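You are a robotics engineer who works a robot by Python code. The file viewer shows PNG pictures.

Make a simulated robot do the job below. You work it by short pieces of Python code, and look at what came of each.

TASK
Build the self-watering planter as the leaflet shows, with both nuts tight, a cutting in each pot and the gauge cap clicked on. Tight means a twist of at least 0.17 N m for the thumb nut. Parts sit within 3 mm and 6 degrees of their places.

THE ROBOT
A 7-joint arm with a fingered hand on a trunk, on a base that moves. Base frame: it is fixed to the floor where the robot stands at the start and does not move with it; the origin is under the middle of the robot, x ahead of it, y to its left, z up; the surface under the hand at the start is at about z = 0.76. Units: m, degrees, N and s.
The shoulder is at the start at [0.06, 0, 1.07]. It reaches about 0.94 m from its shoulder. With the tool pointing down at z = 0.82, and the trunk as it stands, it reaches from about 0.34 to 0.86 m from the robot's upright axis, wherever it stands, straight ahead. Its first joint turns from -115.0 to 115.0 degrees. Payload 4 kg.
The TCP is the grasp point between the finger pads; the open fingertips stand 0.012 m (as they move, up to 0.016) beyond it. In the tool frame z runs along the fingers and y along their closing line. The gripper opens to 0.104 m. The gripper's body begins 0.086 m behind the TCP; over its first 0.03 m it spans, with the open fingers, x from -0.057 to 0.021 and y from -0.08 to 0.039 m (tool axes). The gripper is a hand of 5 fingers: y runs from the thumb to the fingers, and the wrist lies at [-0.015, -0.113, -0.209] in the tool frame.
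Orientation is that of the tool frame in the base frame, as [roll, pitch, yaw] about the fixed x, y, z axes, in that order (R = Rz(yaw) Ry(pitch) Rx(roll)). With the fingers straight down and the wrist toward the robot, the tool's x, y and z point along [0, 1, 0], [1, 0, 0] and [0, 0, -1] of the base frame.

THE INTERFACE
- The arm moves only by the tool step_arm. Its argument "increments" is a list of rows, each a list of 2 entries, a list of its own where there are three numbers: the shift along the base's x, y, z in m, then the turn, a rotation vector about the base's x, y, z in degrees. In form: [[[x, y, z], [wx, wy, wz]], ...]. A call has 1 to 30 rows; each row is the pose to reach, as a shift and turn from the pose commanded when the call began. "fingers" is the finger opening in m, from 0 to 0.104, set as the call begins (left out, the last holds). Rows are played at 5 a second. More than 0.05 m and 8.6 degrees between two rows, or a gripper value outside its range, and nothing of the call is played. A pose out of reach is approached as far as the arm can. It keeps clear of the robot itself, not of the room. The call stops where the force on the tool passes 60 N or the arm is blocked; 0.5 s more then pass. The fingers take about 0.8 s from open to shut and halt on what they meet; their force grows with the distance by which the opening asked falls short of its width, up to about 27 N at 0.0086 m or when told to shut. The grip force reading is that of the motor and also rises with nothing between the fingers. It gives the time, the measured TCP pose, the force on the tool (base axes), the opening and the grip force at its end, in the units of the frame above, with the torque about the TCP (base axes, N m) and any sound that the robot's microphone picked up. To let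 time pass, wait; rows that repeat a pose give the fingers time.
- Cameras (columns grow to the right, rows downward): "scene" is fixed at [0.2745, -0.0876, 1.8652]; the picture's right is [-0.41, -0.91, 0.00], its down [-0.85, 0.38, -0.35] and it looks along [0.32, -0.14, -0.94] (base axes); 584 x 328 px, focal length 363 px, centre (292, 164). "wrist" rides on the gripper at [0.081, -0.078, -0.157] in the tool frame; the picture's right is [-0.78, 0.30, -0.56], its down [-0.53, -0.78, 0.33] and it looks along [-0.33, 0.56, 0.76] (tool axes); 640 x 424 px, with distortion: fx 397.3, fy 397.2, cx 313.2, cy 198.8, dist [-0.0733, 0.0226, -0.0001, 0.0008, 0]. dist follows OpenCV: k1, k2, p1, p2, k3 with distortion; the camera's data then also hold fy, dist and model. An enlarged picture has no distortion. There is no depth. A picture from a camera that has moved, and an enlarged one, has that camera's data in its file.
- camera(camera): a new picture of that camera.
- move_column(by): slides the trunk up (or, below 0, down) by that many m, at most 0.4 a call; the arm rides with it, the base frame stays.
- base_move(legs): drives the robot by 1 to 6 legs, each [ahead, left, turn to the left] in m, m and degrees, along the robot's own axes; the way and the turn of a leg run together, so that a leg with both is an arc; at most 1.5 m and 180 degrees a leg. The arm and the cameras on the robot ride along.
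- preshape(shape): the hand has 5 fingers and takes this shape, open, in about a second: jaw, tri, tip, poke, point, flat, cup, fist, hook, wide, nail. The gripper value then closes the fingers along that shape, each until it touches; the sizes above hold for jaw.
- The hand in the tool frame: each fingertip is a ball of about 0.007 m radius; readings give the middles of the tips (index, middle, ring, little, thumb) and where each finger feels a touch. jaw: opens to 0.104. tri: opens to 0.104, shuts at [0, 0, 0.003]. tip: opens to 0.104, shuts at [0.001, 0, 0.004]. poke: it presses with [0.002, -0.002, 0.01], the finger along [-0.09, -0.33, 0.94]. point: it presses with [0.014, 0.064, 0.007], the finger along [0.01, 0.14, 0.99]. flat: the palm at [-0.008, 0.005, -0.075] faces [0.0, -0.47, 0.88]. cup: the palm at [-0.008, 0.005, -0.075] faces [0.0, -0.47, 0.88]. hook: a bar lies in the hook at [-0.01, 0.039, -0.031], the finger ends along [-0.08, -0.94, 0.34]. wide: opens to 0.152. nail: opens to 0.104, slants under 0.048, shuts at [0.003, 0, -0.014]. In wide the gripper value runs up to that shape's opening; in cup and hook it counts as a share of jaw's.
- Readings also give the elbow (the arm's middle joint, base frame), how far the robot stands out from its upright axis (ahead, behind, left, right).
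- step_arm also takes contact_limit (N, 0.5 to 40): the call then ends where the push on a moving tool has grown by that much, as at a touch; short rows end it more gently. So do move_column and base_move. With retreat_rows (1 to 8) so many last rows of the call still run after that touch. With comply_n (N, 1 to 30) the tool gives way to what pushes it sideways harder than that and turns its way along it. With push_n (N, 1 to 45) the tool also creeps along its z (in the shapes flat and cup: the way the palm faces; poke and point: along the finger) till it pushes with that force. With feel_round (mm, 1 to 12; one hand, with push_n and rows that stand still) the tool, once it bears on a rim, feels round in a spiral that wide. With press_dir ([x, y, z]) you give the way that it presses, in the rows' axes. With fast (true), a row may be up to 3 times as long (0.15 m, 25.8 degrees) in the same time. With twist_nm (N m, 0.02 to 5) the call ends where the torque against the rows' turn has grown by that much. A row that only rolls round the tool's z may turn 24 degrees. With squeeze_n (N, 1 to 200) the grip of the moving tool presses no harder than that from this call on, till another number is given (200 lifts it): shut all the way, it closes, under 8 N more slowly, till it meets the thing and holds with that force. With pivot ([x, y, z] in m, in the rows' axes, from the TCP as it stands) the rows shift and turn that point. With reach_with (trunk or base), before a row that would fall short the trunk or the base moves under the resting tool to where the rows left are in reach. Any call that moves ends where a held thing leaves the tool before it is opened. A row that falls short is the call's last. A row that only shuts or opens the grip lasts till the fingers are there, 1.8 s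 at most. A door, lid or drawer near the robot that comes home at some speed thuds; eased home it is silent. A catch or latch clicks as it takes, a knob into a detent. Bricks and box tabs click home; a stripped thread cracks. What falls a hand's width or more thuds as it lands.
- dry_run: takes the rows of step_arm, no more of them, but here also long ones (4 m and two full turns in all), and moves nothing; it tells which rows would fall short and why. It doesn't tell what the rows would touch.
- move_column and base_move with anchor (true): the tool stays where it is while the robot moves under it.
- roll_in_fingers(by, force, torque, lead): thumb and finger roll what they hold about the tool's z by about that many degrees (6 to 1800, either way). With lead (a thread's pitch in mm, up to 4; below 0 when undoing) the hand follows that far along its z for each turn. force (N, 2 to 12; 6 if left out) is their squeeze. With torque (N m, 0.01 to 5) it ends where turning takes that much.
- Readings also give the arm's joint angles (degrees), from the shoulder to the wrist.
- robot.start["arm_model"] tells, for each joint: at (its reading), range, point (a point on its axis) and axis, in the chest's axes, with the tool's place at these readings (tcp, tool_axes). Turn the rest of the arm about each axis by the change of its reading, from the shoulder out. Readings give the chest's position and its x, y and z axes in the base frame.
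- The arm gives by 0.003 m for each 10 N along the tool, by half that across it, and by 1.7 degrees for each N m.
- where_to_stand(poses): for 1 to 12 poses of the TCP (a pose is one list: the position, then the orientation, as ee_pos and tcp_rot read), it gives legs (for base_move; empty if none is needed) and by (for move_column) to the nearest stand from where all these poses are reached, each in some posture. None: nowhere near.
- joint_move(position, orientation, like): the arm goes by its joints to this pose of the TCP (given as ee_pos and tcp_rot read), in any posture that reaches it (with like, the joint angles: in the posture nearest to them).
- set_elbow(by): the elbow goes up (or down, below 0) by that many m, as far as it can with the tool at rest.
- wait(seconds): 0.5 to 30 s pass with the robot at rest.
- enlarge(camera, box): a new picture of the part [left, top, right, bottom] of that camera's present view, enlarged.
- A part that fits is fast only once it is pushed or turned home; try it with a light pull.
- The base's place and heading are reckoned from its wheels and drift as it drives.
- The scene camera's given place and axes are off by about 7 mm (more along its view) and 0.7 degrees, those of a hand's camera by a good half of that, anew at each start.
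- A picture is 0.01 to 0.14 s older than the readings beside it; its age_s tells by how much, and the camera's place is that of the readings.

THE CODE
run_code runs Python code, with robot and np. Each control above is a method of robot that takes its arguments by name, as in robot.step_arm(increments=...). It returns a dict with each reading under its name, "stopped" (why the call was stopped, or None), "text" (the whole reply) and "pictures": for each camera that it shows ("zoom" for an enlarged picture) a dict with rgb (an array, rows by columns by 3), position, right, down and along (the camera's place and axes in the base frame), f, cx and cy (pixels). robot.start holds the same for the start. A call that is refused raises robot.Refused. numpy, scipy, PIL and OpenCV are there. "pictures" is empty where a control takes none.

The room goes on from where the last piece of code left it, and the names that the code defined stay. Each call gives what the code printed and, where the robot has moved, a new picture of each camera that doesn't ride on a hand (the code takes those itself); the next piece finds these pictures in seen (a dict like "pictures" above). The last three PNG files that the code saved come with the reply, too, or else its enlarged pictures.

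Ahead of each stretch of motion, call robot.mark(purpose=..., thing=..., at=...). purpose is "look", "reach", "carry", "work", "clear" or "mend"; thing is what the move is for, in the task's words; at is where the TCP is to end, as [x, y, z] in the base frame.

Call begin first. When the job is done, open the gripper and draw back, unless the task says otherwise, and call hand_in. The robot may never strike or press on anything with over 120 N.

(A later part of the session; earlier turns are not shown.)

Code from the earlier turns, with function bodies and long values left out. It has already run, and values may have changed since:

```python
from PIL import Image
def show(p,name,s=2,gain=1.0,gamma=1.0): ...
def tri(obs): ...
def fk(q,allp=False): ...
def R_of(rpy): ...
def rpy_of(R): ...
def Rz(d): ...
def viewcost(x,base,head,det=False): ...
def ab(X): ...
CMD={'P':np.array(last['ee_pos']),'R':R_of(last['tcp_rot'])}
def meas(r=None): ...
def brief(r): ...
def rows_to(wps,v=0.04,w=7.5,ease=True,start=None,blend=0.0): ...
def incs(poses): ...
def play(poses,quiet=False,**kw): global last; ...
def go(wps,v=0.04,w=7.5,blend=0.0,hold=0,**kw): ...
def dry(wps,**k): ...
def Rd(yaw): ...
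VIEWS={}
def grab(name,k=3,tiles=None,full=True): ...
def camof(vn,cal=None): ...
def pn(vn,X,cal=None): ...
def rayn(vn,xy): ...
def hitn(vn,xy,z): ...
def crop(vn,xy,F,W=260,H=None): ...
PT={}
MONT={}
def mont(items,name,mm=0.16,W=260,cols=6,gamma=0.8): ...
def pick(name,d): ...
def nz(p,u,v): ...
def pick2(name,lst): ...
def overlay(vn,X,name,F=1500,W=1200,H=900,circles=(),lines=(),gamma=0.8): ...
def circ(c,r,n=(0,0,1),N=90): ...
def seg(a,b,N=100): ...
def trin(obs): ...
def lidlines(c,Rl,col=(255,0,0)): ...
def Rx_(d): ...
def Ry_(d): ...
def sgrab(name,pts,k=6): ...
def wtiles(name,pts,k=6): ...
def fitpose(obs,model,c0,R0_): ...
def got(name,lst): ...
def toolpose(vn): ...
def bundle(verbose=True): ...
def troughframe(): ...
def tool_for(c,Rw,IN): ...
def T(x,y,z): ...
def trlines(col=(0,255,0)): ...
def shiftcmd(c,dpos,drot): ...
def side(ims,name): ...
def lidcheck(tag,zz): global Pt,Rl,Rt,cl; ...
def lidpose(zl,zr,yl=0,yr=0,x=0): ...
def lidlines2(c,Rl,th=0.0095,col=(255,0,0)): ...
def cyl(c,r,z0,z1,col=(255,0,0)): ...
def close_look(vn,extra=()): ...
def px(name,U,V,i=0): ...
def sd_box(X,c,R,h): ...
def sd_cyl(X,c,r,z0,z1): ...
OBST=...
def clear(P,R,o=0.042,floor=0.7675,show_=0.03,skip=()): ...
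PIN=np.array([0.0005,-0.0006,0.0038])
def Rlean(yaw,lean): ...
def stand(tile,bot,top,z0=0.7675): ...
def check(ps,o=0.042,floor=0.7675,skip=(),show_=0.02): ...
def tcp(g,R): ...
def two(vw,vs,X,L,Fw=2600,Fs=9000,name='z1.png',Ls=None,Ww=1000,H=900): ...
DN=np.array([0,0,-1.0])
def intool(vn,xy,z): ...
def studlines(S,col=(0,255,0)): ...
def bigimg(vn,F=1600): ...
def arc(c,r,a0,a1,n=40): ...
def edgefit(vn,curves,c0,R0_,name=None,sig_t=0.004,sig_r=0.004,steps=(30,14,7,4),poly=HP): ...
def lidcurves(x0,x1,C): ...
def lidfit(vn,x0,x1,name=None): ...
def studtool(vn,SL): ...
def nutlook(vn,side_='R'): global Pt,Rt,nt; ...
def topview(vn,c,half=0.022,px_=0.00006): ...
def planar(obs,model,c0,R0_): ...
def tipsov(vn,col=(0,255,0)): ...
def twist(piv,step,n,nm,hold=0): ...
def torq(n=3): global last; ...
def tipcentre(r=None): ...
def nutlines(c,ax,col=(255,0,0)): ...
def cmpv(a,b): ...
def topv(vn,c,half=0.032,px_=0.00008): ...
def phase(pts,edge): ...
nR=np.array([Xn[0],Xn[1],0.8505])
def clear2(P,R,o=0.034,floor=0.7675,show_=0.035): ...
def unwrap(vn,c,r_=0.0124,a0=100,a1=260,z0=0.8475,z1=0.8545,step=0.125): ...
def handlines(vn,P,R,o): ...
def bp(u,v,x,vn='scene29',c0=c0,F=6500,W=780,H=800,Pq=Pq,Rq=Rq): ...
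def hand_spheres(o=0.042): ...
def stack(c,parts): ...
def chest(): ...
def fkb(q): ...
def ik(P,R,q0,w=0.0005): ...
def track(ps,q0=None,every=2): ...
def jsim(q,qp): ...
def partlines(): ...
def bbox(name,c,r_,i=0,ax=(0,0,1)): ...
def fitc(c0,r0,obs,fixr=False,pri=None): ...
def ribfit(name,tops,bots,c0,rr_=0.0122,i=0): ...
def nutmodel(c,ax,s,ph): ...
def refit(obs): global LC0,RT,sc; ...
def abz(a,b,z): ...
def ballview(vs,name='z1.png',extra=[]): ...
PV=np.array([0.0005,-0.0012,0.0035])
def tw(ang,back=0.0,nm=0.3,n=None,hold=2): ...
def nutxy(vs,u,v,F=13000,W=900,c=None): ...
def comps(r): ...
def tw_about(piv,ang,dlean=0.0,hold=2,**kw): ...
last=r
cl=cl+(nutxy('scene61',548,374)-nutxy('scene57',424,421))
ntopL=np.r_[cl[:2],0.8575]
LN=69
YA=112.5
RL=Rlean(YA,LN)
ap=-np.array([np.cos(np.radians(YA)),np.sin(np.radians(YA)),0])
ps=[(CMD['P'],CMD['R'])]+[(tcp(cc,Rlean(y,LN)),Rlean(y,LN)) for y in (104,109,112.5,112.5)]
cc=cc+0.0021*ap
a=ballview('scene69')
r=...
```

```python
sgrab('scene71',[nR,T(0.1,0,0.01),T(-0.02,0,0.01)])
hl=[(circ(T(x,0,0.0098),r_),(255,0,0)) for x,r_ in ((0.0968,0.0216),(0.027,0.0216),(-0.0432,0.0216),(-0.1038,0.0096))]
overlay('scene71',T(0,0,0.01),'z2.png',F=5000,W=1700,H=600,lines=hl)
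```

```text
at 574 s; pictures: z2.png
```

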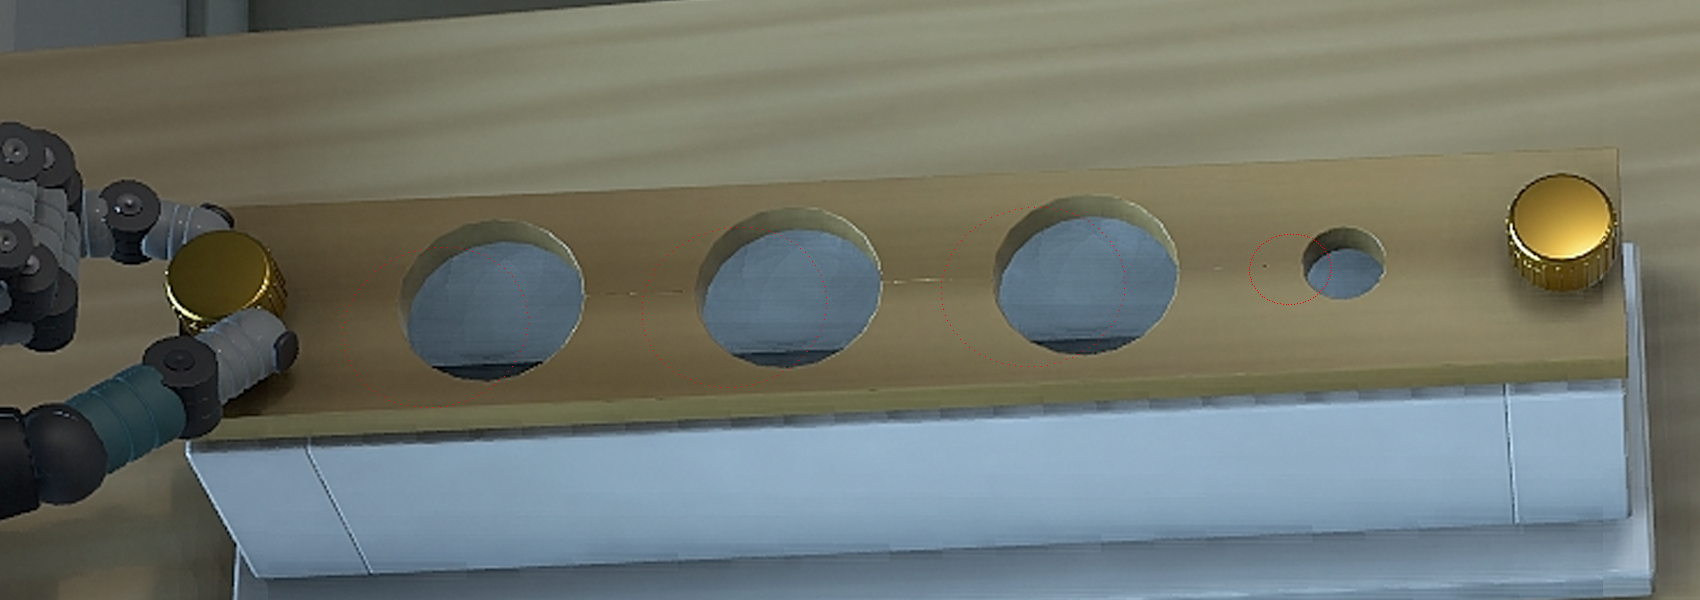

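```python
refit(got('z2.png',[(0,'hG',1344,263),(0,'p3',1086,274.5),(0,'p2',789.5,287.5),(0,'p1',492,300),(0,'lFR',1618,148),(0,'lNR',1625,357)]))
print(hitn(*px('z2.png',1562,218),0.8575), hitn(*px('z2.png',218,275),0.8575))
cr=np.r_[T(-0.1557,0,0)[:2],0.852]; clL=cl.copy()
OBST['nutL']=lambda X:sd_cyl(X,T(0.1557,0,0),0.013,0.84,0.858)
YA=92; LN=68; RL=Rlean(YA,LN); ap=-np.array([np.cos(np.radians(YA)),np.sin(np.radians(YA)),0])
cc=cr+0.001*ap+[0,0,0.0005]
P0,R0_=CMD['P'].copy(),CMD['R'].copy()
wps=[(P0+[0,0,0.028],R0_),(tcp(cc+[0.012,0.035,0.028],RL),RL),(tcp(cc+[0,0.004,0.008],RL),RL)]
ps=[(P0,R0_)]+rows_to(wps[:1],v=0.012)+rows_to(wps[1:],v=0.035,start=wps[0],blend=0.5)+rows_to([(tcp(cc,RL),RL)],v=0.005,start=wps[-1]); ps+=[ps[-1]]
out={}
for P_,R_ in ps:
    for k,v in clear2(P_,R_,o=0.04).items(): out[k]=min(out.get(k,99),v)
print(len(ps),out,check(ps[4:-4],o=0.04,show_=0.03))
q=track(ps,every=4)
for y in (84,76,72): R_=Rlean(y,LN); q=ik(tcp(cc,R_),R_,q)[0]; print(y,q.round(0),clear2(tcp(cc,R_),R_))
print(robot.dry_run(increments=incs(ps))['text'])
```

```text
res [-0.04  0.12  0.15 -0.02 -0.32 -0.1  -0.32 -0.07 -0.19 -0.23  0.72  0.26] moved [-0.0005 -0.0131 -1.66  ]
yaw 69.55 studs [ 0.9801 -0.0116  0.8515] [ 0.8712 -0.3034  0.8515]
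[ 0.8711 -0.3034  0.8575] [ 0.9801 -0.0111  0.8575]
18 {'trough': 15, 'nutL': 17, 'pot1': 20} {'nutL': 19, 'pot1': 20, 'trough': 21}
0 [-53.  84. -42.  48. -47.  43.  38.] dq 0.0 err 0 0 elbow [0.54 0.17 1.11]
4 [-54.  81. -43.  50. -46.  42.  36.] dq 1.0 err 0 0 elbow [0.54 0.17 1.13]
8 [-54.  77. -49.  71. -57.  27.  51.] dq 5.0 err 0 0 elbow [0.54 0.17 1.16]
12 [-51.  81. -62.  83. -88.   9.  89.] dq 17.0 err 0 0 elbow [0.55 0.16 1.13]
16 [ -43.   80.  -56.   84. -117.   15.  114.] dq 0.0 err 0 0 elbow [0.57 0.12 1.13]
17 [ -43.   80.  -56.   84. -117.   15.  114.] dq 0.0 err 0 0 elbow [0.57 0.12 1.13]
84 [-39.  77. -48.  78. -82.  22.  75.] {'trough': 15}
76 [-36.  77. -43.  71. -64.  32.  57.] {'trough': 15}
72 [-34.  77. -41.  67. -58.  37.  51.] {'trough': 16}
every row is in reach
fingertips at the last pose, as now bent (base frame): [[0.886, -0.304, 0.853], [0.866, -0.249, 0.885], [0.864, -0.25, 0.903], [0.863, -0.25, 0.916], [0.853, -0.304, 0.854]]
at 574 s; pictures: scene
```

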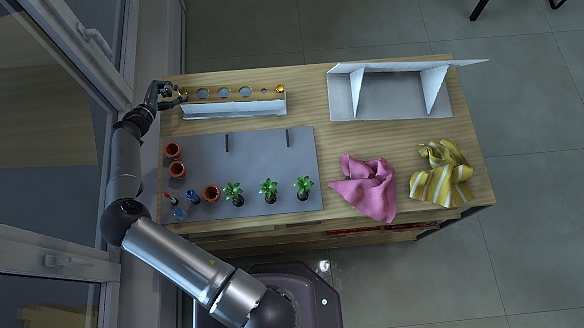

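```python
YA=88.5; RL=Rlean(YA,LN); ap=-np.array([np.cos(np.radians(YA)),np.sin(np.radians(YA)),0]); cc=cr+0.001*ap+[0,0,0.0005]
Rm_=Rlean(84,LN)
wps=[(P0+[0,0,0.028],R0_),(tcp((clL+cr)/2+[0,0,0.03],Rm_),Rm_),(tcp(cc+[0.012,0.035,0.028],RL),Rlean(87,LN)),(tcp(cc+[0,0.004,0.008],RL),RL)]
ps=[(P0,R0_)]*2+rows_to(wps[:1],v=0.012)+rows_to(wps[1:],v=0.035,start=wps[0],blend=0.5)+rows_to([(tcp(cc,RL),RL)],v=0.005,start=wps[-1]); ps+=[ps[-1]]
out={}
for P_,R_ in ps:
    for k,v in clear2(P_,R_,o=0.04).items(): out[k]=min(out.get(k,99),v)
print(out); assert min(out.values())>10
robot.mark(purpose='reach',thing='thumb nut',at=tcp(cc,RL).round(4).tolist())
r=play(ps,fingers=0.04)
cl=cr.copy(); ntopL=np.r_[cl[:2],0.8575]
print(np.array(r['ee_pos'])+R_of(r['tcp_rot'])@PIN,cc)
Pt,Rt=close_look('a38',[cl]); sgrab('scene72',[cl])
side([ballview('scene72'),overlay('a38',cl,None,F=2200,W=660,H=900,lines=nutlines(ntopL,DN)+tipsov('a38'))],'z1.png')
```

```text
{'trough': 15, 'nutL': 17, 'pot1': 27}
time_s=579.4 | stopped=None | ee_pos=[0.8696, -0.3022, 0.8562] | tcp_rot=[-179.8, 67.9, 88.5] | contact_force=[-0.3, -0.3, -0.6] | wrist_torque=[0.01, 0.02, 0.03] | grip_width=0.0423 | grip_force=0.0 | joint angles=[-49.3, 92.3, -71.3, 81.4, -50.6, 1.7, 64.4] {"joints allow a turn about the tool's z of": [40.0, -20.0]}
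[ 0.8689 -0.3055  0.8543] [ 0.8712 -0.3044  0.8525]
at 579 s; pictures: scene, z1.png
```

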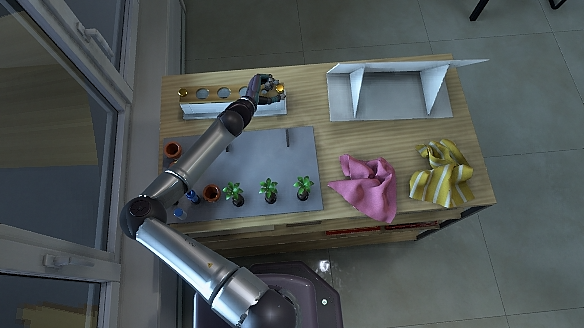

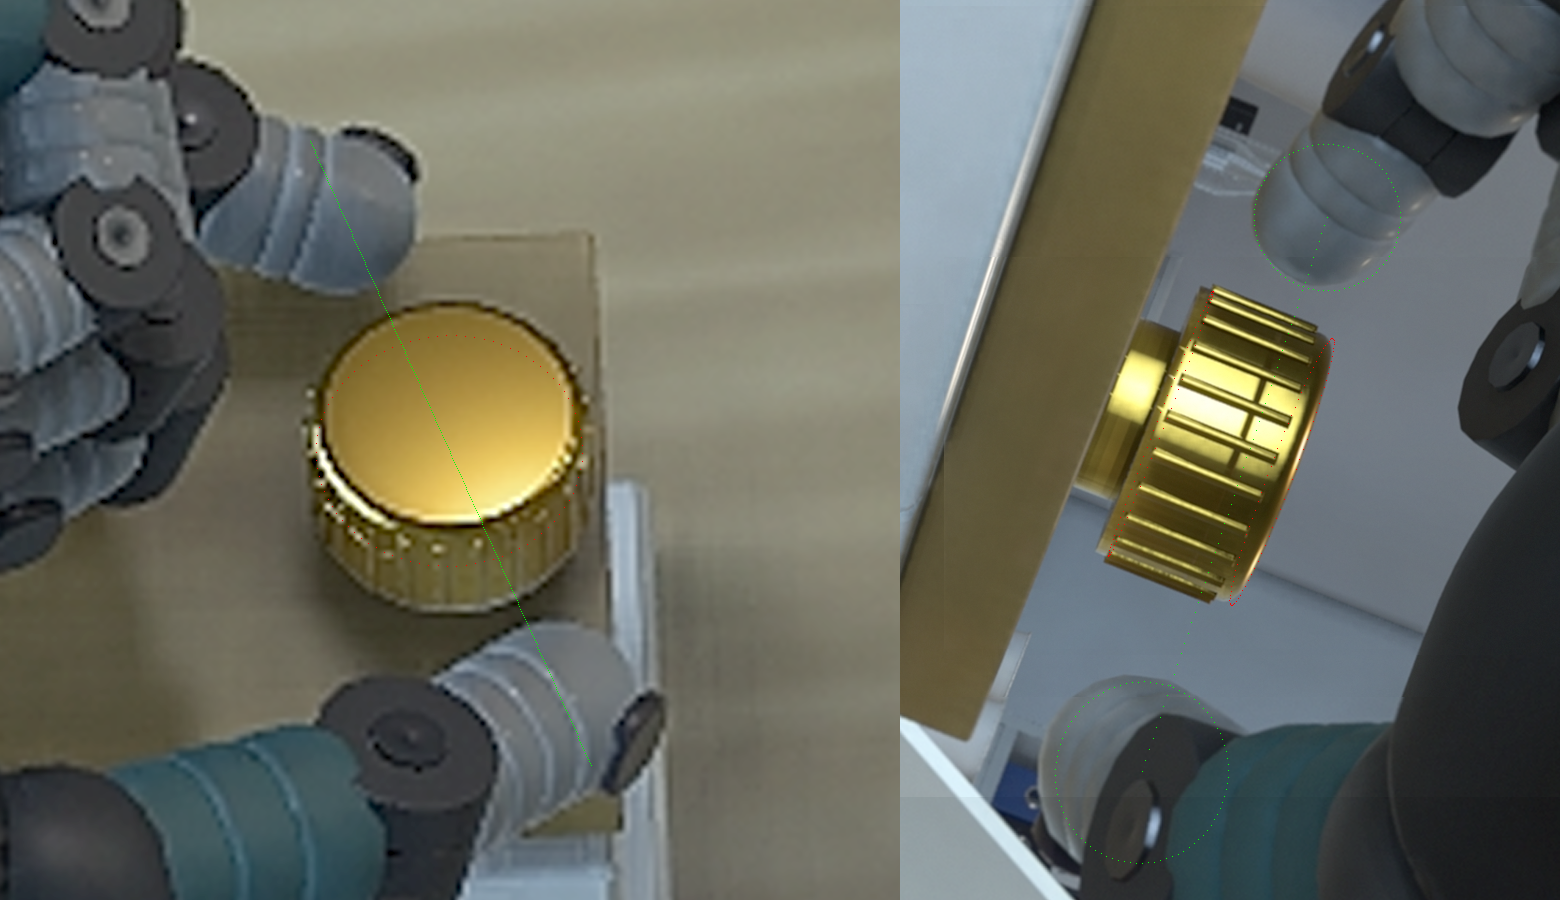

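```python
cc=cc+0.0024*ap+0.0016*RL[:,1]+[0,0,-0.0025]
r=play([(tcp(cc,RL),RL)]*3,fingers=0.034,quiet=True)
robot.mark(purpose='work',thing='thumb nut',at=CMD['P'].round(4).tolist())
r=play([(CMD['P'],CMD['R'])]*1,fingers=0.0,squeeze_n=9,quiet=True)
r=play([(CMD['P'],CMD['R'])]*3,squeeze_n=24)
print(np.round(comps(r),1),np.array(r['ee_pos'])+R_of(r['tcp_rot'])@PIN)
Pt,Rt=close_look('a39',[cl]); sgrab('scene73',[cl])
side([ballview('scene73'),overlay('a39',cl,None,F=2200,W=660,H=900,lines=nutlines(ntopL,DN)+tipsov('a39'))],'z1.png')
```

```text
time_s=583.0 | stopped=None | ee_pos=[0.8723, -0.3053, 0.8537] | tcp_rot=[179.9, 68.0, 88.1] | contact_force=[1.0, -3.8, 0.8] | wrist_torque=[0.0, -0.01, 0.08] | grip_width=0.019 | grip_force=23.7 | joint angles=[-48.8, 93.1, -71.7, 80.9, -50.3, 1.5, 64.6] {'mean force': [-0.14, -2.0, -0.11], 'touch': [[0.0007, 0.0117, 0.0032], None, None, None, [0.0001, -0.0122, 0.0002]], "joints allow a turn about the tool's z of": [40.0, -20.0]}
[ 2.  -0.1 -0.1] [ 0.8716 -0.3086  0.8518]
at 583 s; pictures: scene, z1.png
```

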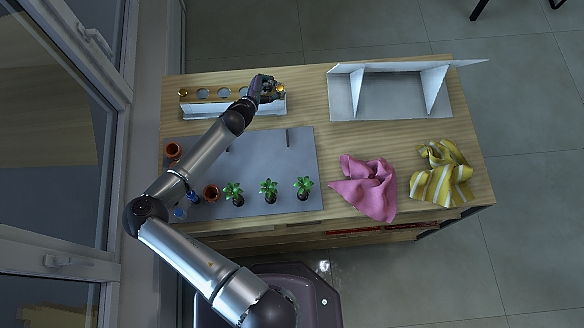

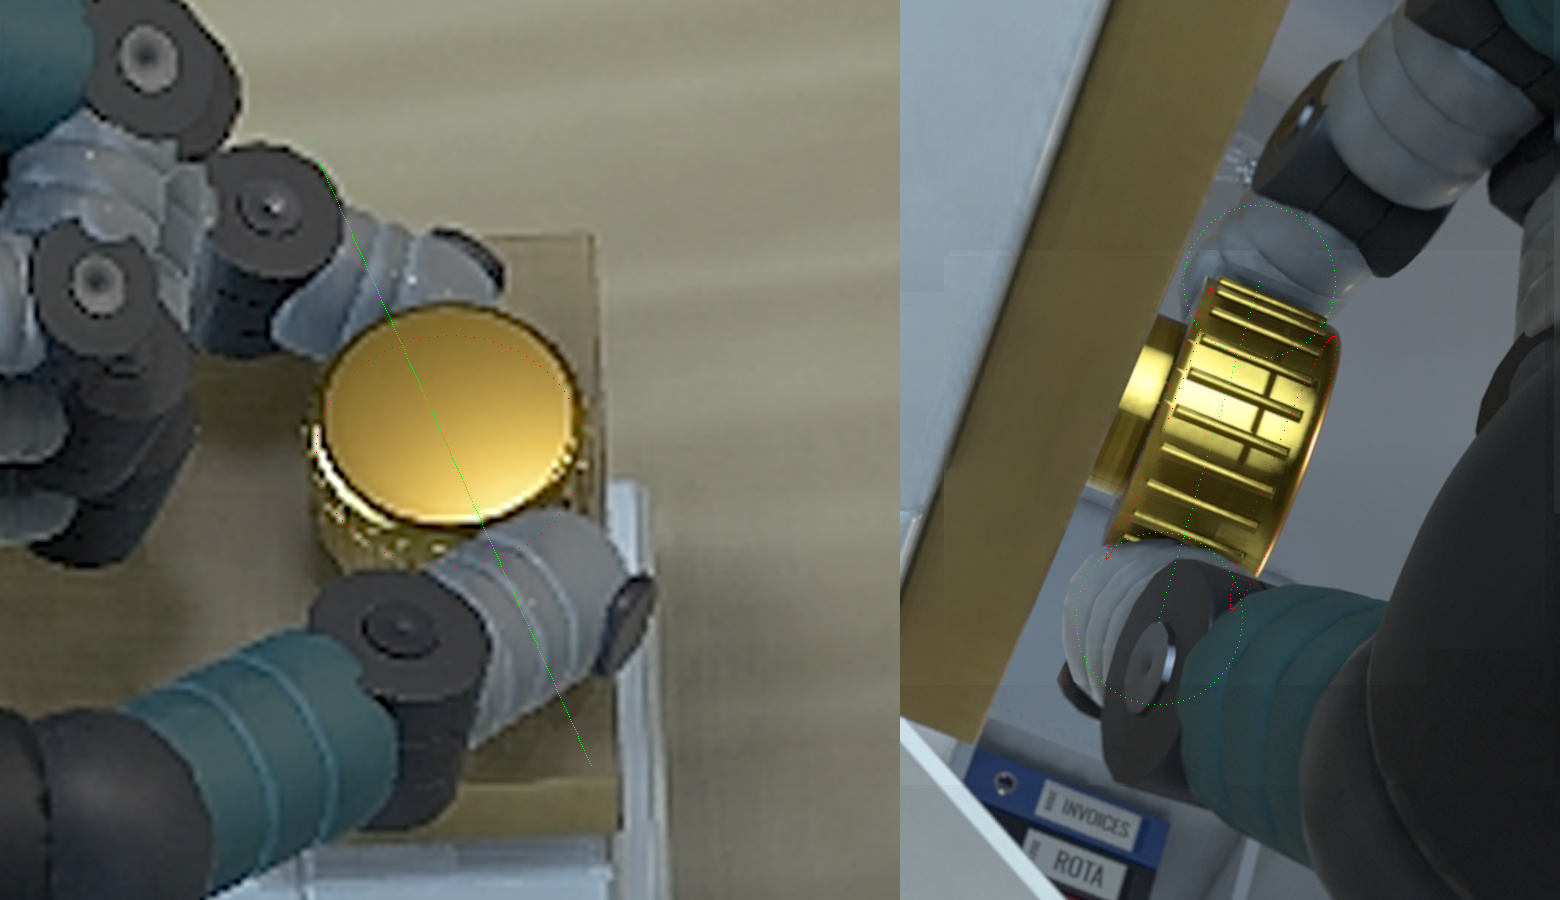

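```python
cc=cc-0.0021*ap
r=play([(CMD['P'],CMD['R'])]+[(tcp(cc,RL),RL)]*2,fingers=0.029,quiet=True)
r=play([(CMD['P'],CMD['R'])]*1,fingers=0.0,squeeze_n=9,quiet=True)
r=play([(CMD['P'],CMD['R'])]*3,squeeze_n=24)
print(np.round(comps(r),1),np.array(r['ee_pos'])+R_of(r['tcp_rot'])@PIN)
Pt,Rt=close_look('a40',[cl]); sgrab('scene74',[cl])
side([ballview('scene74'),overlay('a40',cl,None,F=2200,W=660,H=900,lines=nutlines(ntopL,DN)+tipsov('a40'))],'z1.png')
```

```text
time_s=587.0 | stopped=None | ee_pos=[0.8723, -0.3029, 0.8532] | tcp_rot=[179.9, 67.9, 88.0] | contact_force=[-1.1, -0.5, -0.2] | wrist_torque=[0.01, 0.0, -0.04] | grip_width=0.0186 | grip_force=24.1 | joint angles=[-48.9, 92.5, -71.0, 80.8, -50.5, 2.3, 64.3] {'mean force': [-0.39, -0.61, 0.51], 'touch': [[0.0011, 0.013, 0.0028], None, None, None, [-0.0003, -0.0129, 0.003]], "joints allow a turn about the tool's z of": [40.0, -20.0]}
[ 0.6 -0.4  0.5] [ 0.8716 -0.3062  0.8513]
at 587 s; pictures: scene, z1.png
```

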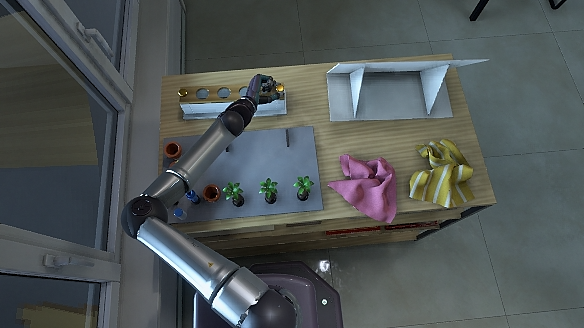

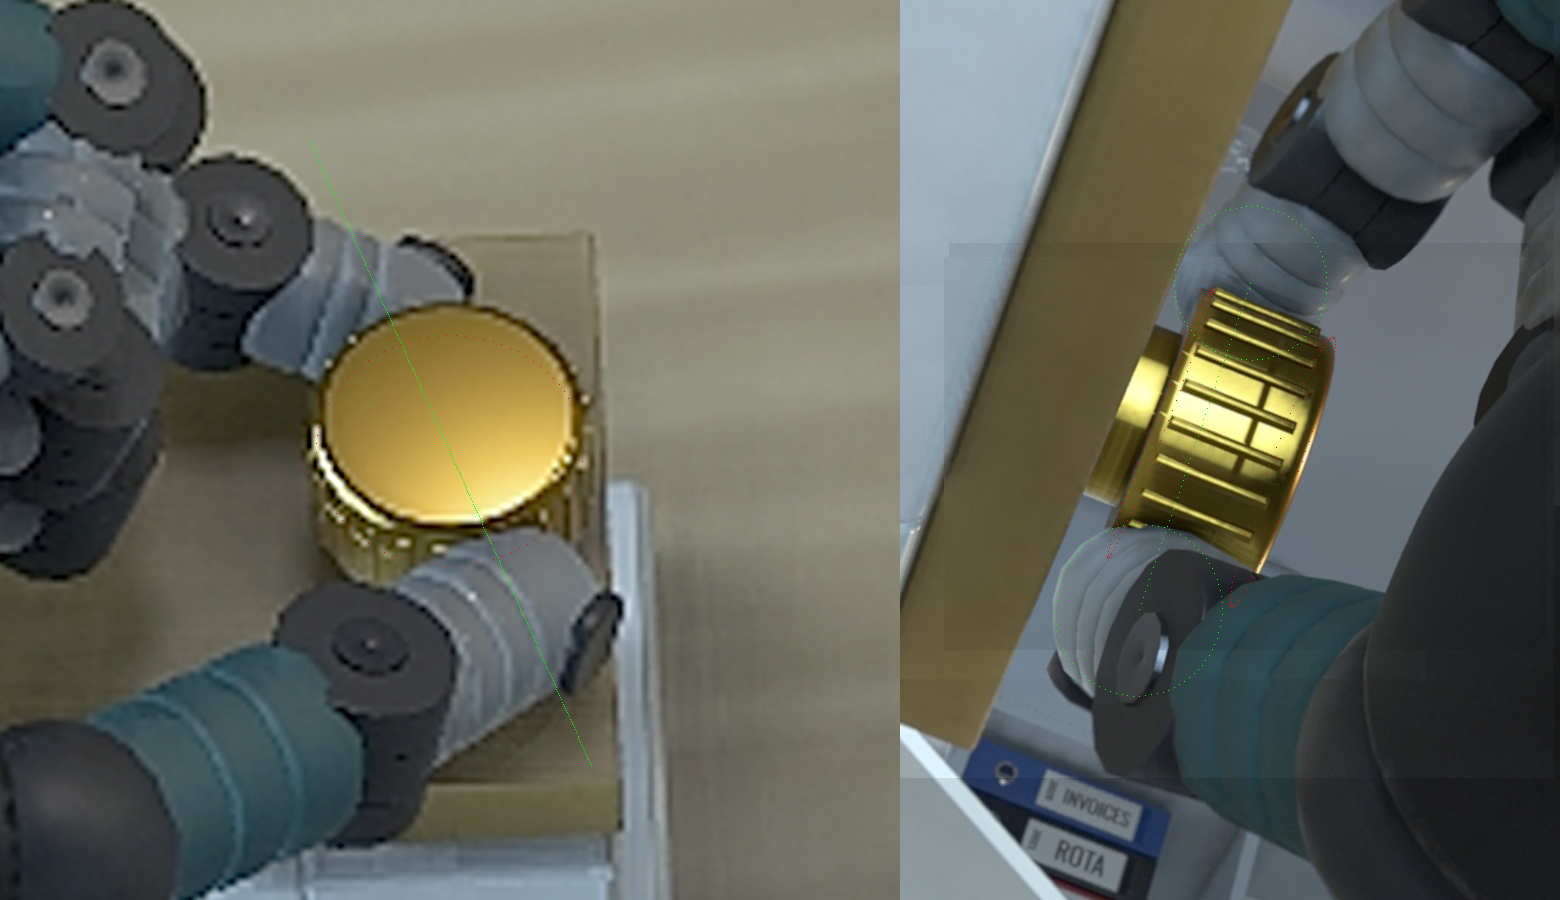

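```python
P,R=CMD['P'].copy(),CMD['R'].copy(); c_=P+R@PV
r=play([(c_+Rz(-a_)@(P-c_)+[0,0,0.0003],Rz(-a_)@R) for a_ in (8.4,16.8)],twist_nm=0.27)
print(np.round(comps(r),1),np.array(r['ee_pos'])+R_of(r['tcp_rot'])@PIN)
T1,F1_=torq(2)
Pt,Rt=close_look('a41',[cl]); sgrab('scene75',[cl])
side([ballview('scene74').crop((80,0,860,900)),ballview('scene75').crop((80,0,860,900))],'z1.png')
```

```text
time_s=588.0 | stopped=None | ee_pos=[0.874, -0.3017, 0.8523] | tcp_rot=[179.4, 67.7, 71.5] | contact_force=[1.6, -1.1, 0.4] | wrist_torque=[-0.04, -0.06, 0.22] | grip_width=0.0179 | grip_force=24.0 | joint angles=[-37.6, 80.8, -48.5, 66.1, -47.2, 33.4, 46.7] {'touch': [[-0.0006, 0.0112, 0.003], None, None, None, [-0.0005, -0.0143, 0.0018]], "joints allow a turn about the tool's z of": [70.0, -90.0]}
[0.6 1.9 0.4] [ 0.8724 -0.3047  0.8504]
torque [-0.005 -0.065  0.21 ] [0.24, 0.18] force [ 1.59 -1.21 -0.03]
at 589 s; pictures: scene, z1.png
```

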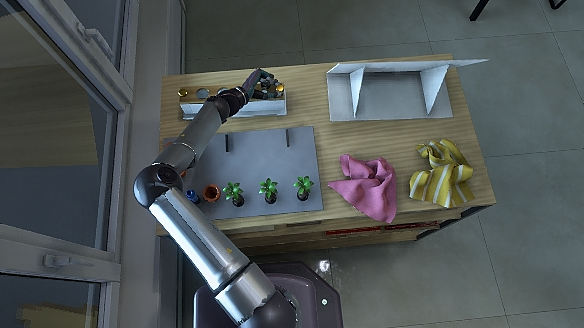

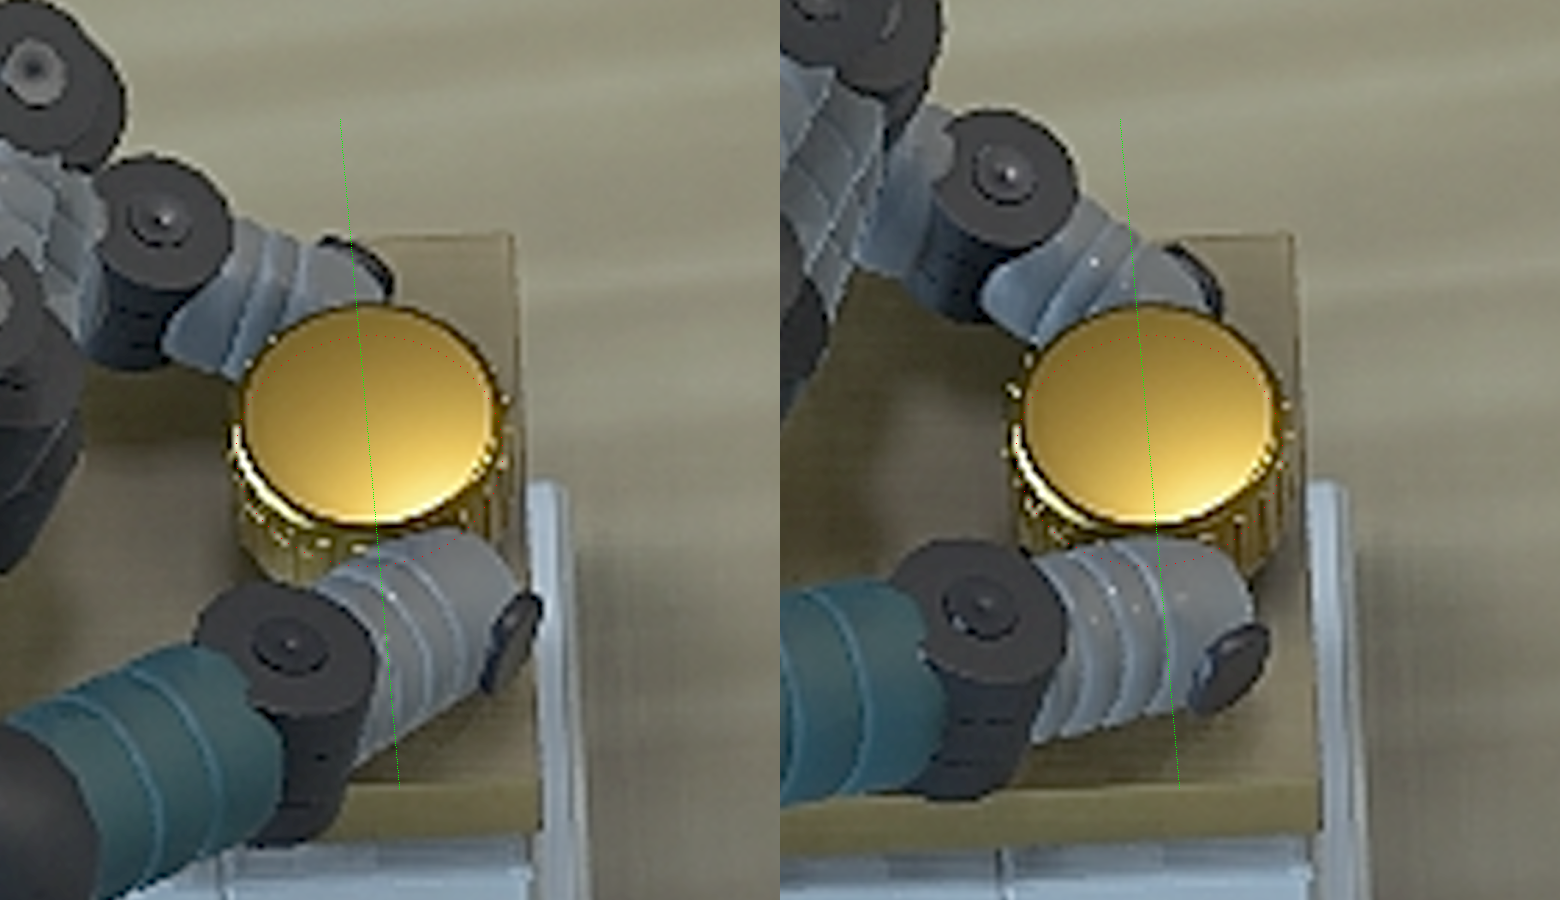

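```python
def ruler(vn,c,r_,zs,col):
    C=camof(vn)[0]; d=C[:2]-c[:2]; d/=np.linalg.norm(d); a0=np.arctan2(d[1],d[0]); t=np.linspace(-1.5,1.5,60)
    return [(np.c_[c[0]+r_*np.cos(a0+t),c[1]+r_*np.sin(a0+t),z+0*t],col) for z in zs]
def zof(name,c,r_,U,V,i=0):
    """height of a picked point on the near side of a vertical cylinder"""
    vn,xy=px(name,U,V,i); o,d=rayn(vn,xy); a=d[:2]@d[:2]; b=2*(o[:2]-c[:2])@d[:2]; cq=(o[:2]-c[:2])@(o[:2]-c[:2])-r_*r_
    t=(-b-np.sqrt(max(0,b*b-4*a*cq)))/(2*a); return (o+t*d)[2]
overlay('a1',np.r_[(PT['tube'][:2]+PT['float'][:2])/2,0.815],'z1.png',F=3300,W=1400,H=1150,gamma=0.6)
MONT['a1y']=MONT['z1.png']
for v in ('leaf','v1'):
    print(v,[ (t['rgb'].shape,round(t['f'])) for t in VIEWS[v]['tiles']])
import glob,os
print(sorted(glob.glob('*.png'),key=os.path.getmtime)[:40])
```

```text
leaf [((422, 640, 3), 2336), ((422, 640, 3), 2330), ((422, 640, 3), 2312), ((422, 640, 3), 2354), ((422, 640, 3), 2337), ((422, 640, 3), 2303), ((422, 640, 3), 2357), ((422, 640, 3), 2326), ((422, 640, 3), 2289), ((422, 640, 3), 2342), ((422, 640, 3), 2299), ((422, 640, 3), 2260), ((422, 640, 3), 2292), ((422, 640, 3), 2262), ((422, 640, 3), 2218), ((422, 640, 3), 2217), ((422, 640, 3), 2199), ((422, 640, 3), 2177)]
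v1 [((422, 640, 3), 1107), ((422, 640, 3), 1120), ((422, 640, 3), 1107)]
['w0.png', 's0big.png', 'leaf.png', 'leafL.png', 'leafR.png', 'leafT.png', 'leafB.png', 'm1.png', 'm2.png', 'w.png', 'z3.png', 'z2.png', 'z1.png']
at 589 s; pictures: z1.png
```

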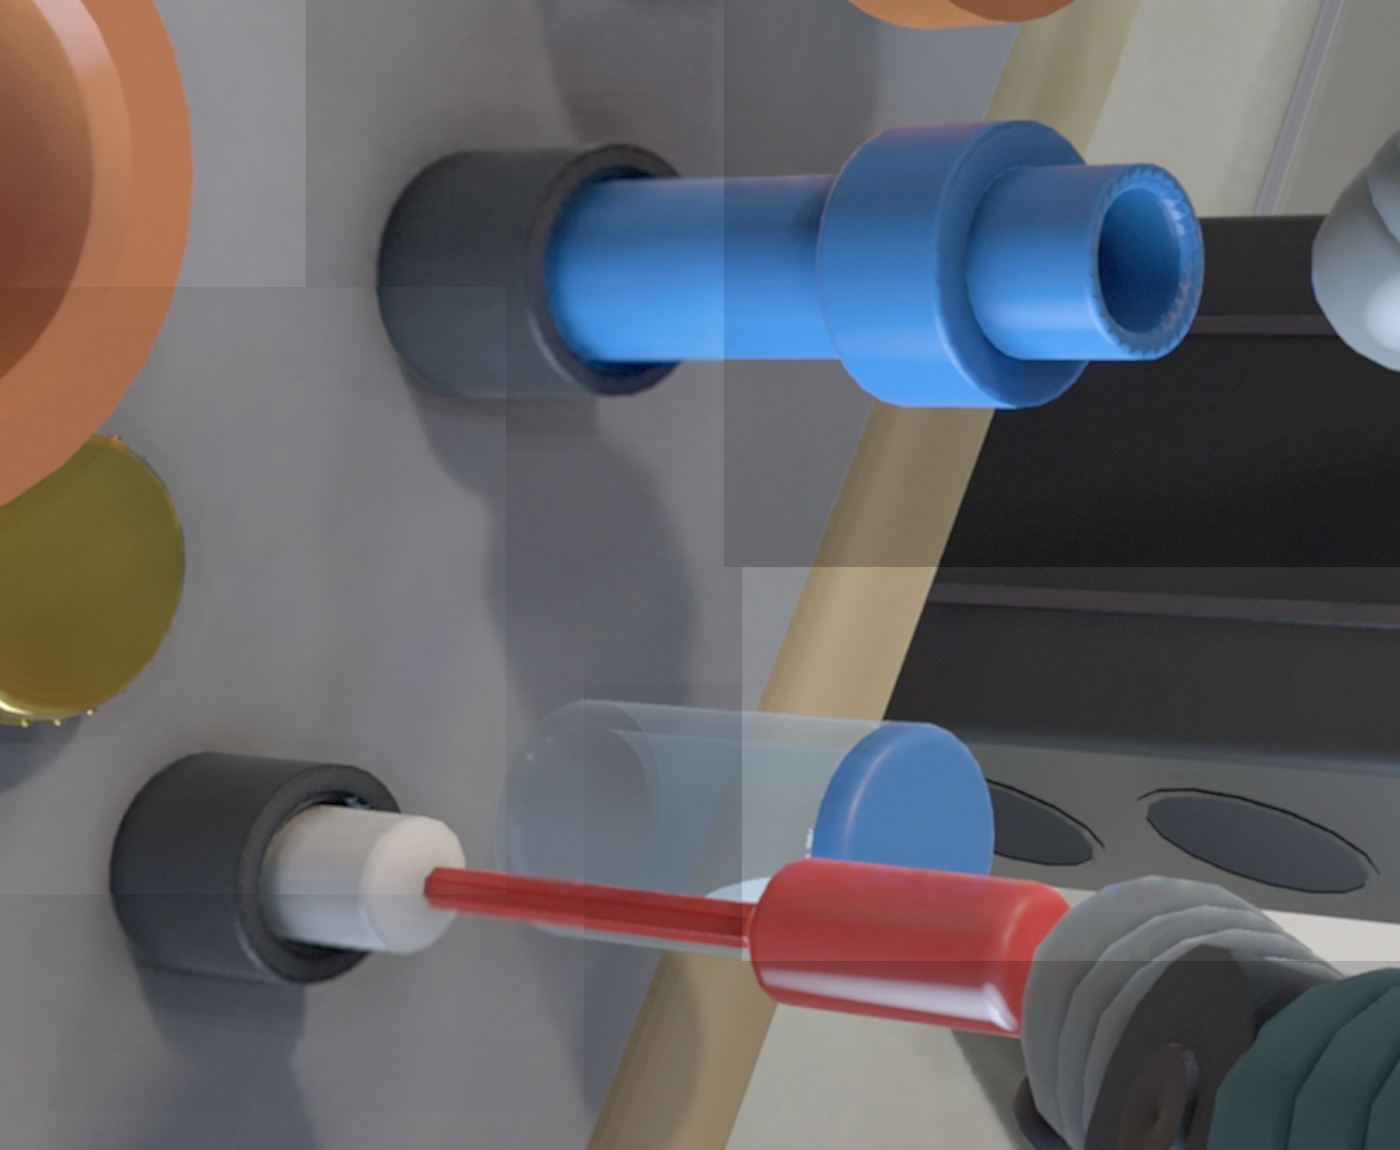

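```python
tb_,fl_,cp_=PT['tube'],PT['float'],PT['cap']; C=camof('a1')[0]
def dia(c,z,w): return w/3300*np.dot(np.r_[c[:2],z]-C,camof('a1')[1][:,2])
print('tube dia',dia(tb_,0.80,181),'collar',dia(tb_,0.835,284),'spigot',dia(tb_,0.85,194),'bore',dia(tb_,0.855,146),'holder',dia(tb_,0.775,248))
print('z: holder bottom',zof('a1y',tb_,0.0135,378,275),'holder top',zof('a1y',tb_,0.0135,528,272),'collar bottom',zof('a1y',tb_,0.013,817,265),'collar top',zof('a1y',tb_,0.013,938,263),'spigot base',zof('a1y',tb_,0.0088,968,262),'top',zof('a1y',tb_,0.0088,1088,262))
print('float foot',dia(fl_,0.79,138),'head',dia(fl_,0.85,147),'stem',dia(fl_,0.82,42),'z holder top',zof('a1y',fl_,0.011,238,872),'foot top',zof('a1y',fl_,0.0063,362,884),'head bottom',zof('a1y',fl_,0.006,750,925),'head top',zof('a1y',fl_,0.006,990,950))
print('cap bottom',zof('a1y',cp_,0.013,497,815),'top',zof('a1y',cp_,0.013,828,835),'dia',dia(cp_,0.77,232))
im=Image.open('leaf.png'); print(im.size); im.save('z2.png')
```

```text
tube dia 0.018228847114507025 collar 0.027024589775222853 spigot 0.017998612592152678 bore 0.013429489190326356 holder 0.025960545011718072
z: holder bottom 0.7668995635286269 holder top 0.7884199635135217 collar bottom 0.8256346187731951 collar top 0.840122050501597 spigot base 0.8401975320706765 top 0.8539686653796108
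float foot 0.01270227991252909 head 0.012130865694445285 stem 0.0036659364523553063 z holder top 0.7853508866177666 foot top 0.7963093673352857 head bottom 0.8422413958913852 head top 0.8672497550822471
cap bottom 0.7669044707678023 top 0.8123271395865275 dia 0.02506222865444146
(1600, 1141)
at 589 s; pictures: z2.png
```

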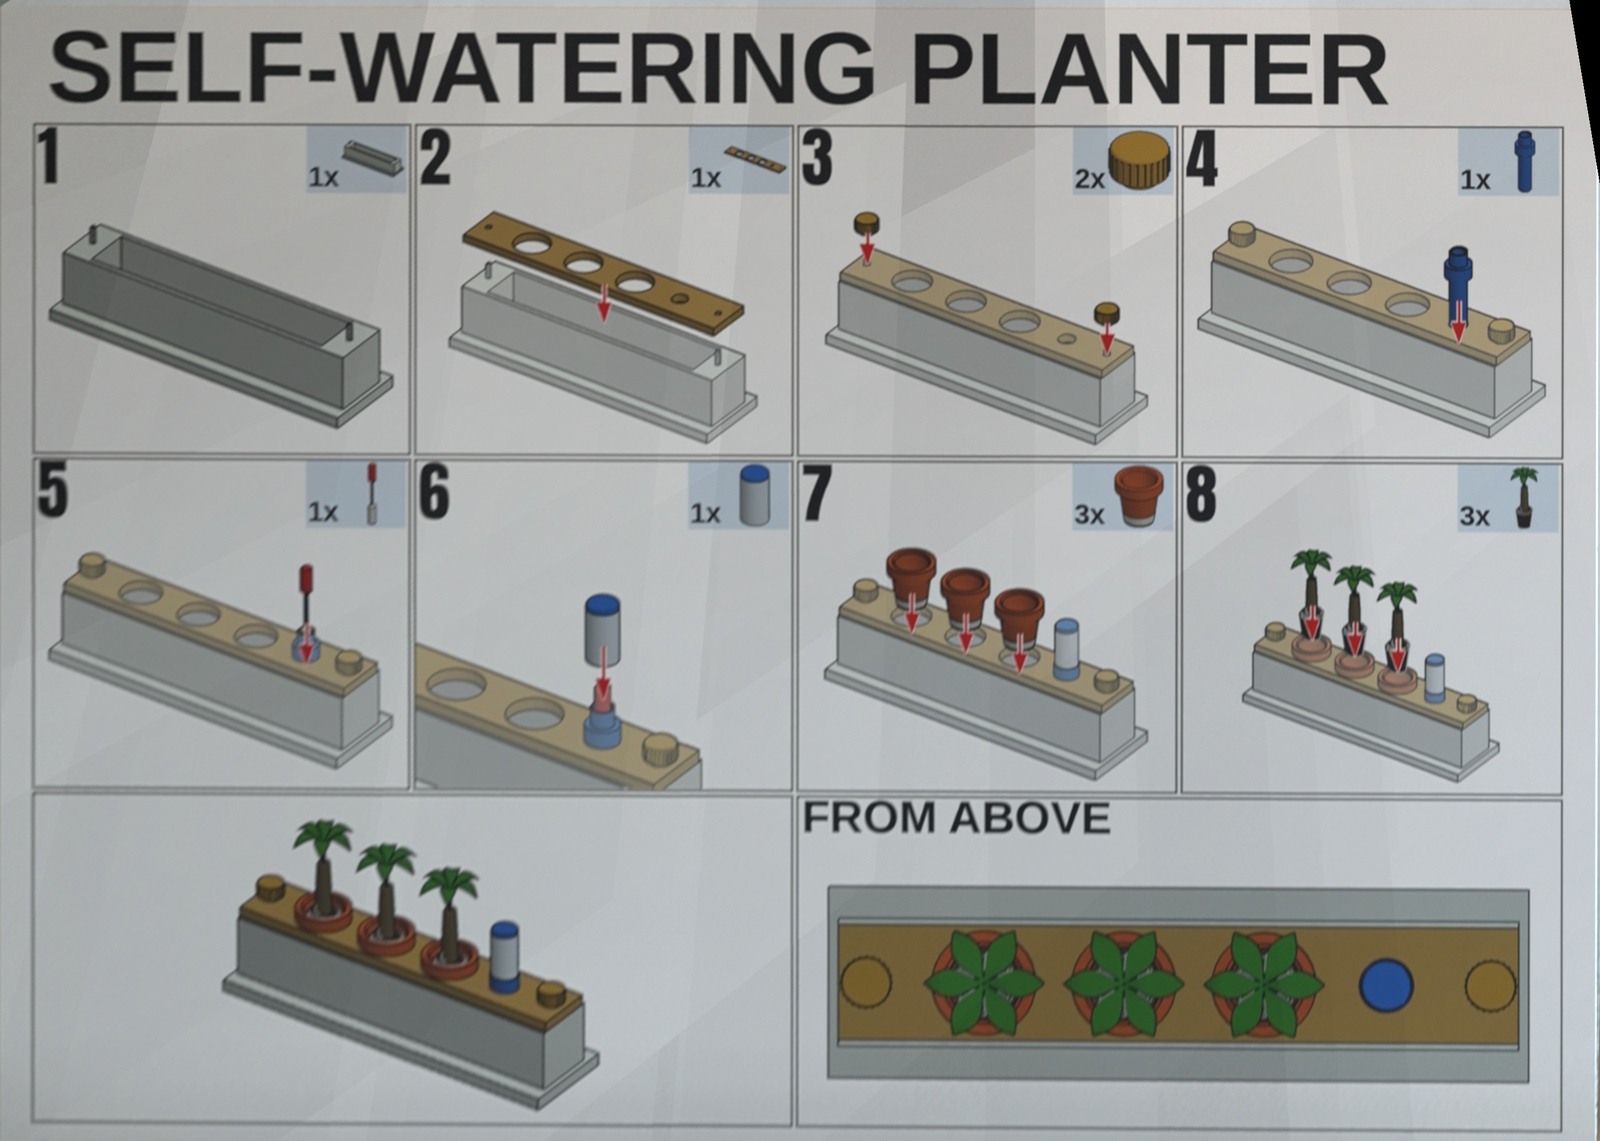

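```python
OBST['nutR']=lambda X:sd_cyl(X,T(-0.1557,0,0),0.013,0.84,0.858)
OBST['tube']=stack(PT['tube'],[(0.009,0.76,0.8551),(0.0134,0.8256,0.8401),(0.0135,0.76,0.789)])
gT=np.r_[PT['tube'][:2],0.8335]
for y in (70,85,100,115):
    for ln in (15,25,35):
        R_=Rlean(y,ln); print(y,ln,check([(tcp(gT+[0,0,h],R_),R_) for h in (0,0.01,0.025,0.05)],o=0.044,show_=0.03))
RTb=Rlean(92,25)
P0,R0_=CMD['P'].copy(),CMD['R'].copy()
wps=[(P0+[0.001,0.004,0.03],R0_),(np.array([0.80,-0.16,0.94]),Rlean(76,42)),(tcp(gT+[0.01,-0.02,0.075],RTb),Rlean(88,26)),(tcp(gT+[0,0,0.034],RTb),RTb)]
ps=[(P0,R0_)]*2+rows_to(wps[:1],v=0.014)+rows_to(wps[1:],v=0.035,start=wps[0],blend=0.8); ps+=[ps[-1]]
print(len(ps),check(ps[5:],o=0.044,show_=0.04)); q=track(ps,every=2)
hG=T(-0.1038,0,0.0105)
for y in (60,70,80,92):
    R_=Rlean(y,25); print(y,ik(tcp(hG+[0,0,0.075],R_),R_,q)[0].round(0),ik(tcp(hG+[0,0,0.008],R_),R_,q)[0].round(0),clear(tcp(hG+[0,0,0.008],R_),R_,o=0.044))
```

```text
70 15 {'pot3': 29, 'tube': 6}
70 25 {'pot3': 29, 'tube': 6}
70 35 {'pot3': 29, 'float': 28, 'tube': 5}
85 15 {'pot3': 30, 'tube': 6}
85 25 {'pot3': 30, 'float': 29, 'tube': 6}
85 35 {'float': 19, 'tube': 5}
100 15 {'pot3': 23, 'float': 27, 'tube': 6}
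100 25 {'pot3': 23, 'float': 18, 'tube': 6}
100 35 {'pot3': 24, 'float': 8, 'tube': 5}
115 15 {'pot3': 17, 'float': 16, 'tube': 6}
115 25 {'pot3': 17, 'float': 8, 'tube': 6}
115 35 {'pot3': 17, 'float': 0, 'tube': 5}
22 {'trough': 32, 'nutR': 20, 'tube': 16}
0 [-37.  81. -48.  65. -47.  34.  46.] dq 1.0 err 0 0 elbow [0.58 0.08 1.13]
2 [-38.  80. -48.  66. -47.  34.  45.] dq 1.0 err 0 0 elbow [0.58 0.08 1.14]
4 [-38.  78. -49.  67. -46.  34.  43.] dq 1.0 err 0 0 elbow [0.58 0.09 1.15]
6 [-40.  75. -49.  71. -45.  32.  43.] dq 4.0 err 0 0 elbow [0.57 0.1  1.17]
8 [-47.  63. -48.  84. -41.  26.  42.] dq 6.0 err 0 0 elbow [0.53 0.12 1.23]
10 [-53.  52. -48.  94. -37.  23.  40.] dq 6.0 err 0 0 elbow [0.48 0.13 1.29]
12 [-61.  45. -48. 103. -39.  20.  44.] dq 4.0 err 0 0 elbow [0.44 0.14 1.32]
14 [-70.  41. -49. 111. -42.  19.  51.] dq 4.0 err 0 0 elbow [0.4  0.15 1.34]
16 [-79.  37. -49. 117. -46.  18.  60.] dq 5.0 err 0 0 elbow [0.36 0.15 1.36]
18 [-88.  35. -49. 122. -50.  18.  70.] dq 5.0 err 0 0 elbow [0.33 0.16 1.37]
20 [-93.  42. -50. 124. -56.   9.  82.] dq 5.0 err 0 0 elbow [0.32 0.2  1.34]
21 [-93.  42. -50. 124. -56.   9.  82.] dq 0.0 err 0 0 elbow [0.32 0.2  1.34]
60 [-29.  59. -39.  67.  -3.  33.  20.] [-28.  65. -36.  67.  -8.  28.  27.] {'trough': 1}
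70 [ -41.   72.  -70.   72. -120.  -35.  151.] [ -40.   78.  -67.   72. -115.  -29.  150.] {'trough': 1}
80 [ -39.   68.  -66.   75. -109.  -31.  129.] [ -38.   73.  -61.   76. -102.  -25.  124.] {'trough': 1}
92 [-36.  64. -61.  78. -95. -32. 102.] [-34.  69. -57.  78. -84. -27.  93.] {'trough': 1, 'nutR': 28}
at 589 s; pictures: none, as the robot has not moved
```

View leaf.png

```text
The path leaf.png is not an absolute path, it should start with `/`. Maybe you meant /leaf.png?
```

```python
import os
print(os.getcwd())
Image.open('leaf.png').save('leaf2.png')
print(PT)
```

```text
/workdir/runs/start0
{'sL': array([ 0.9822, -0.0111,  0.8514]), 'sR': array([ 0.872 , -0.3022,  0.8515]), 'tFL': array([ 1.0165, -0.0098,  0.8316]), 'tNL': array([0.9587, 0.0124, 0.8316]), 'tFR': array([ 0.8966, -0.3252,  0.8316]), 'tNR': array([ 0.8385, -0.3036,  0.8317]), 'bNL': array([0.945 , 0.0227, 0.7721]), 'bNR': array([ 0.8215, -0.3021,  0.772 ]), 'hL': array([0.7844, 0.0106, 0.7825]), 'hR': array([ 0.63  , -0.2599,  0.7831]), 'hG': array([ 0.6557, -0.2148,  0.7829]), 'lFL': array([0.8159, 0.0086, 0.786 ]), 'lNR': array([ 0.5984, -0.2579,  0.7782]), 'lFR': array([ 0.6477, -0.286 ,  0.7867]), 'nut2': array([ 0.7753, -0.2178,  0.7854]), 'barN': array([ 0.7065, -0.2613,  0.7763]), 'barF': array([ 0.7626, -0.2796,  0.776 ]), 'barLF': array([ 0.8241, -0.0897,  0.7761]), 'mFR': array([ 0.7441, -0.3669,  0.7675]), 'LTR': array([ 0.7788, -0.446 ,  1.0264]), 'LTL': array([ 0.6272, -0.8395,  1.0235]), 'h1': array([ 0.757 , -0.0387,  0.781 ]), 'h2': array([ 0.7224, -0.0994,  0.7809]), 'h3': array([ 0.6877, -0.16  ,  0.7807]), 'h1r': array([ 0.7442, -0.0598,  0.7826]), 'h2l': array([ 0.7314, -0.0821,  0.7833]), 'h2r': array([ 0.7098, -0.1208,  0.7828]), 'h3r': array([ 0.6748, -0.1811,  0.783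 ]), 'c1': array([ 0.5985, -0.0469,  0.8781]), 'c2': array([ 0.5673, -0.1421,  0.8799]), 'c3': array([ 0.5358, -0.2373,  0.88  ]), 'float': array([0.6736, 0.133 , 0.8667]), 'tube': array([0.6527, 0.0713, 0.8551]), 'cap': array([0.6237, 0.1254, 0.8117]), 'nut1': array([0.7062, 0.1107, 0.7823]), 'pot1': array([0.8231, 0.0816, 0.8172]), 'pot2': array([0.7545, 0.0877, 0.8179]), 'pot3': array([0.6411, 0.016 , 0.8187])}
at 589 s; pictures: leaf2.png
```

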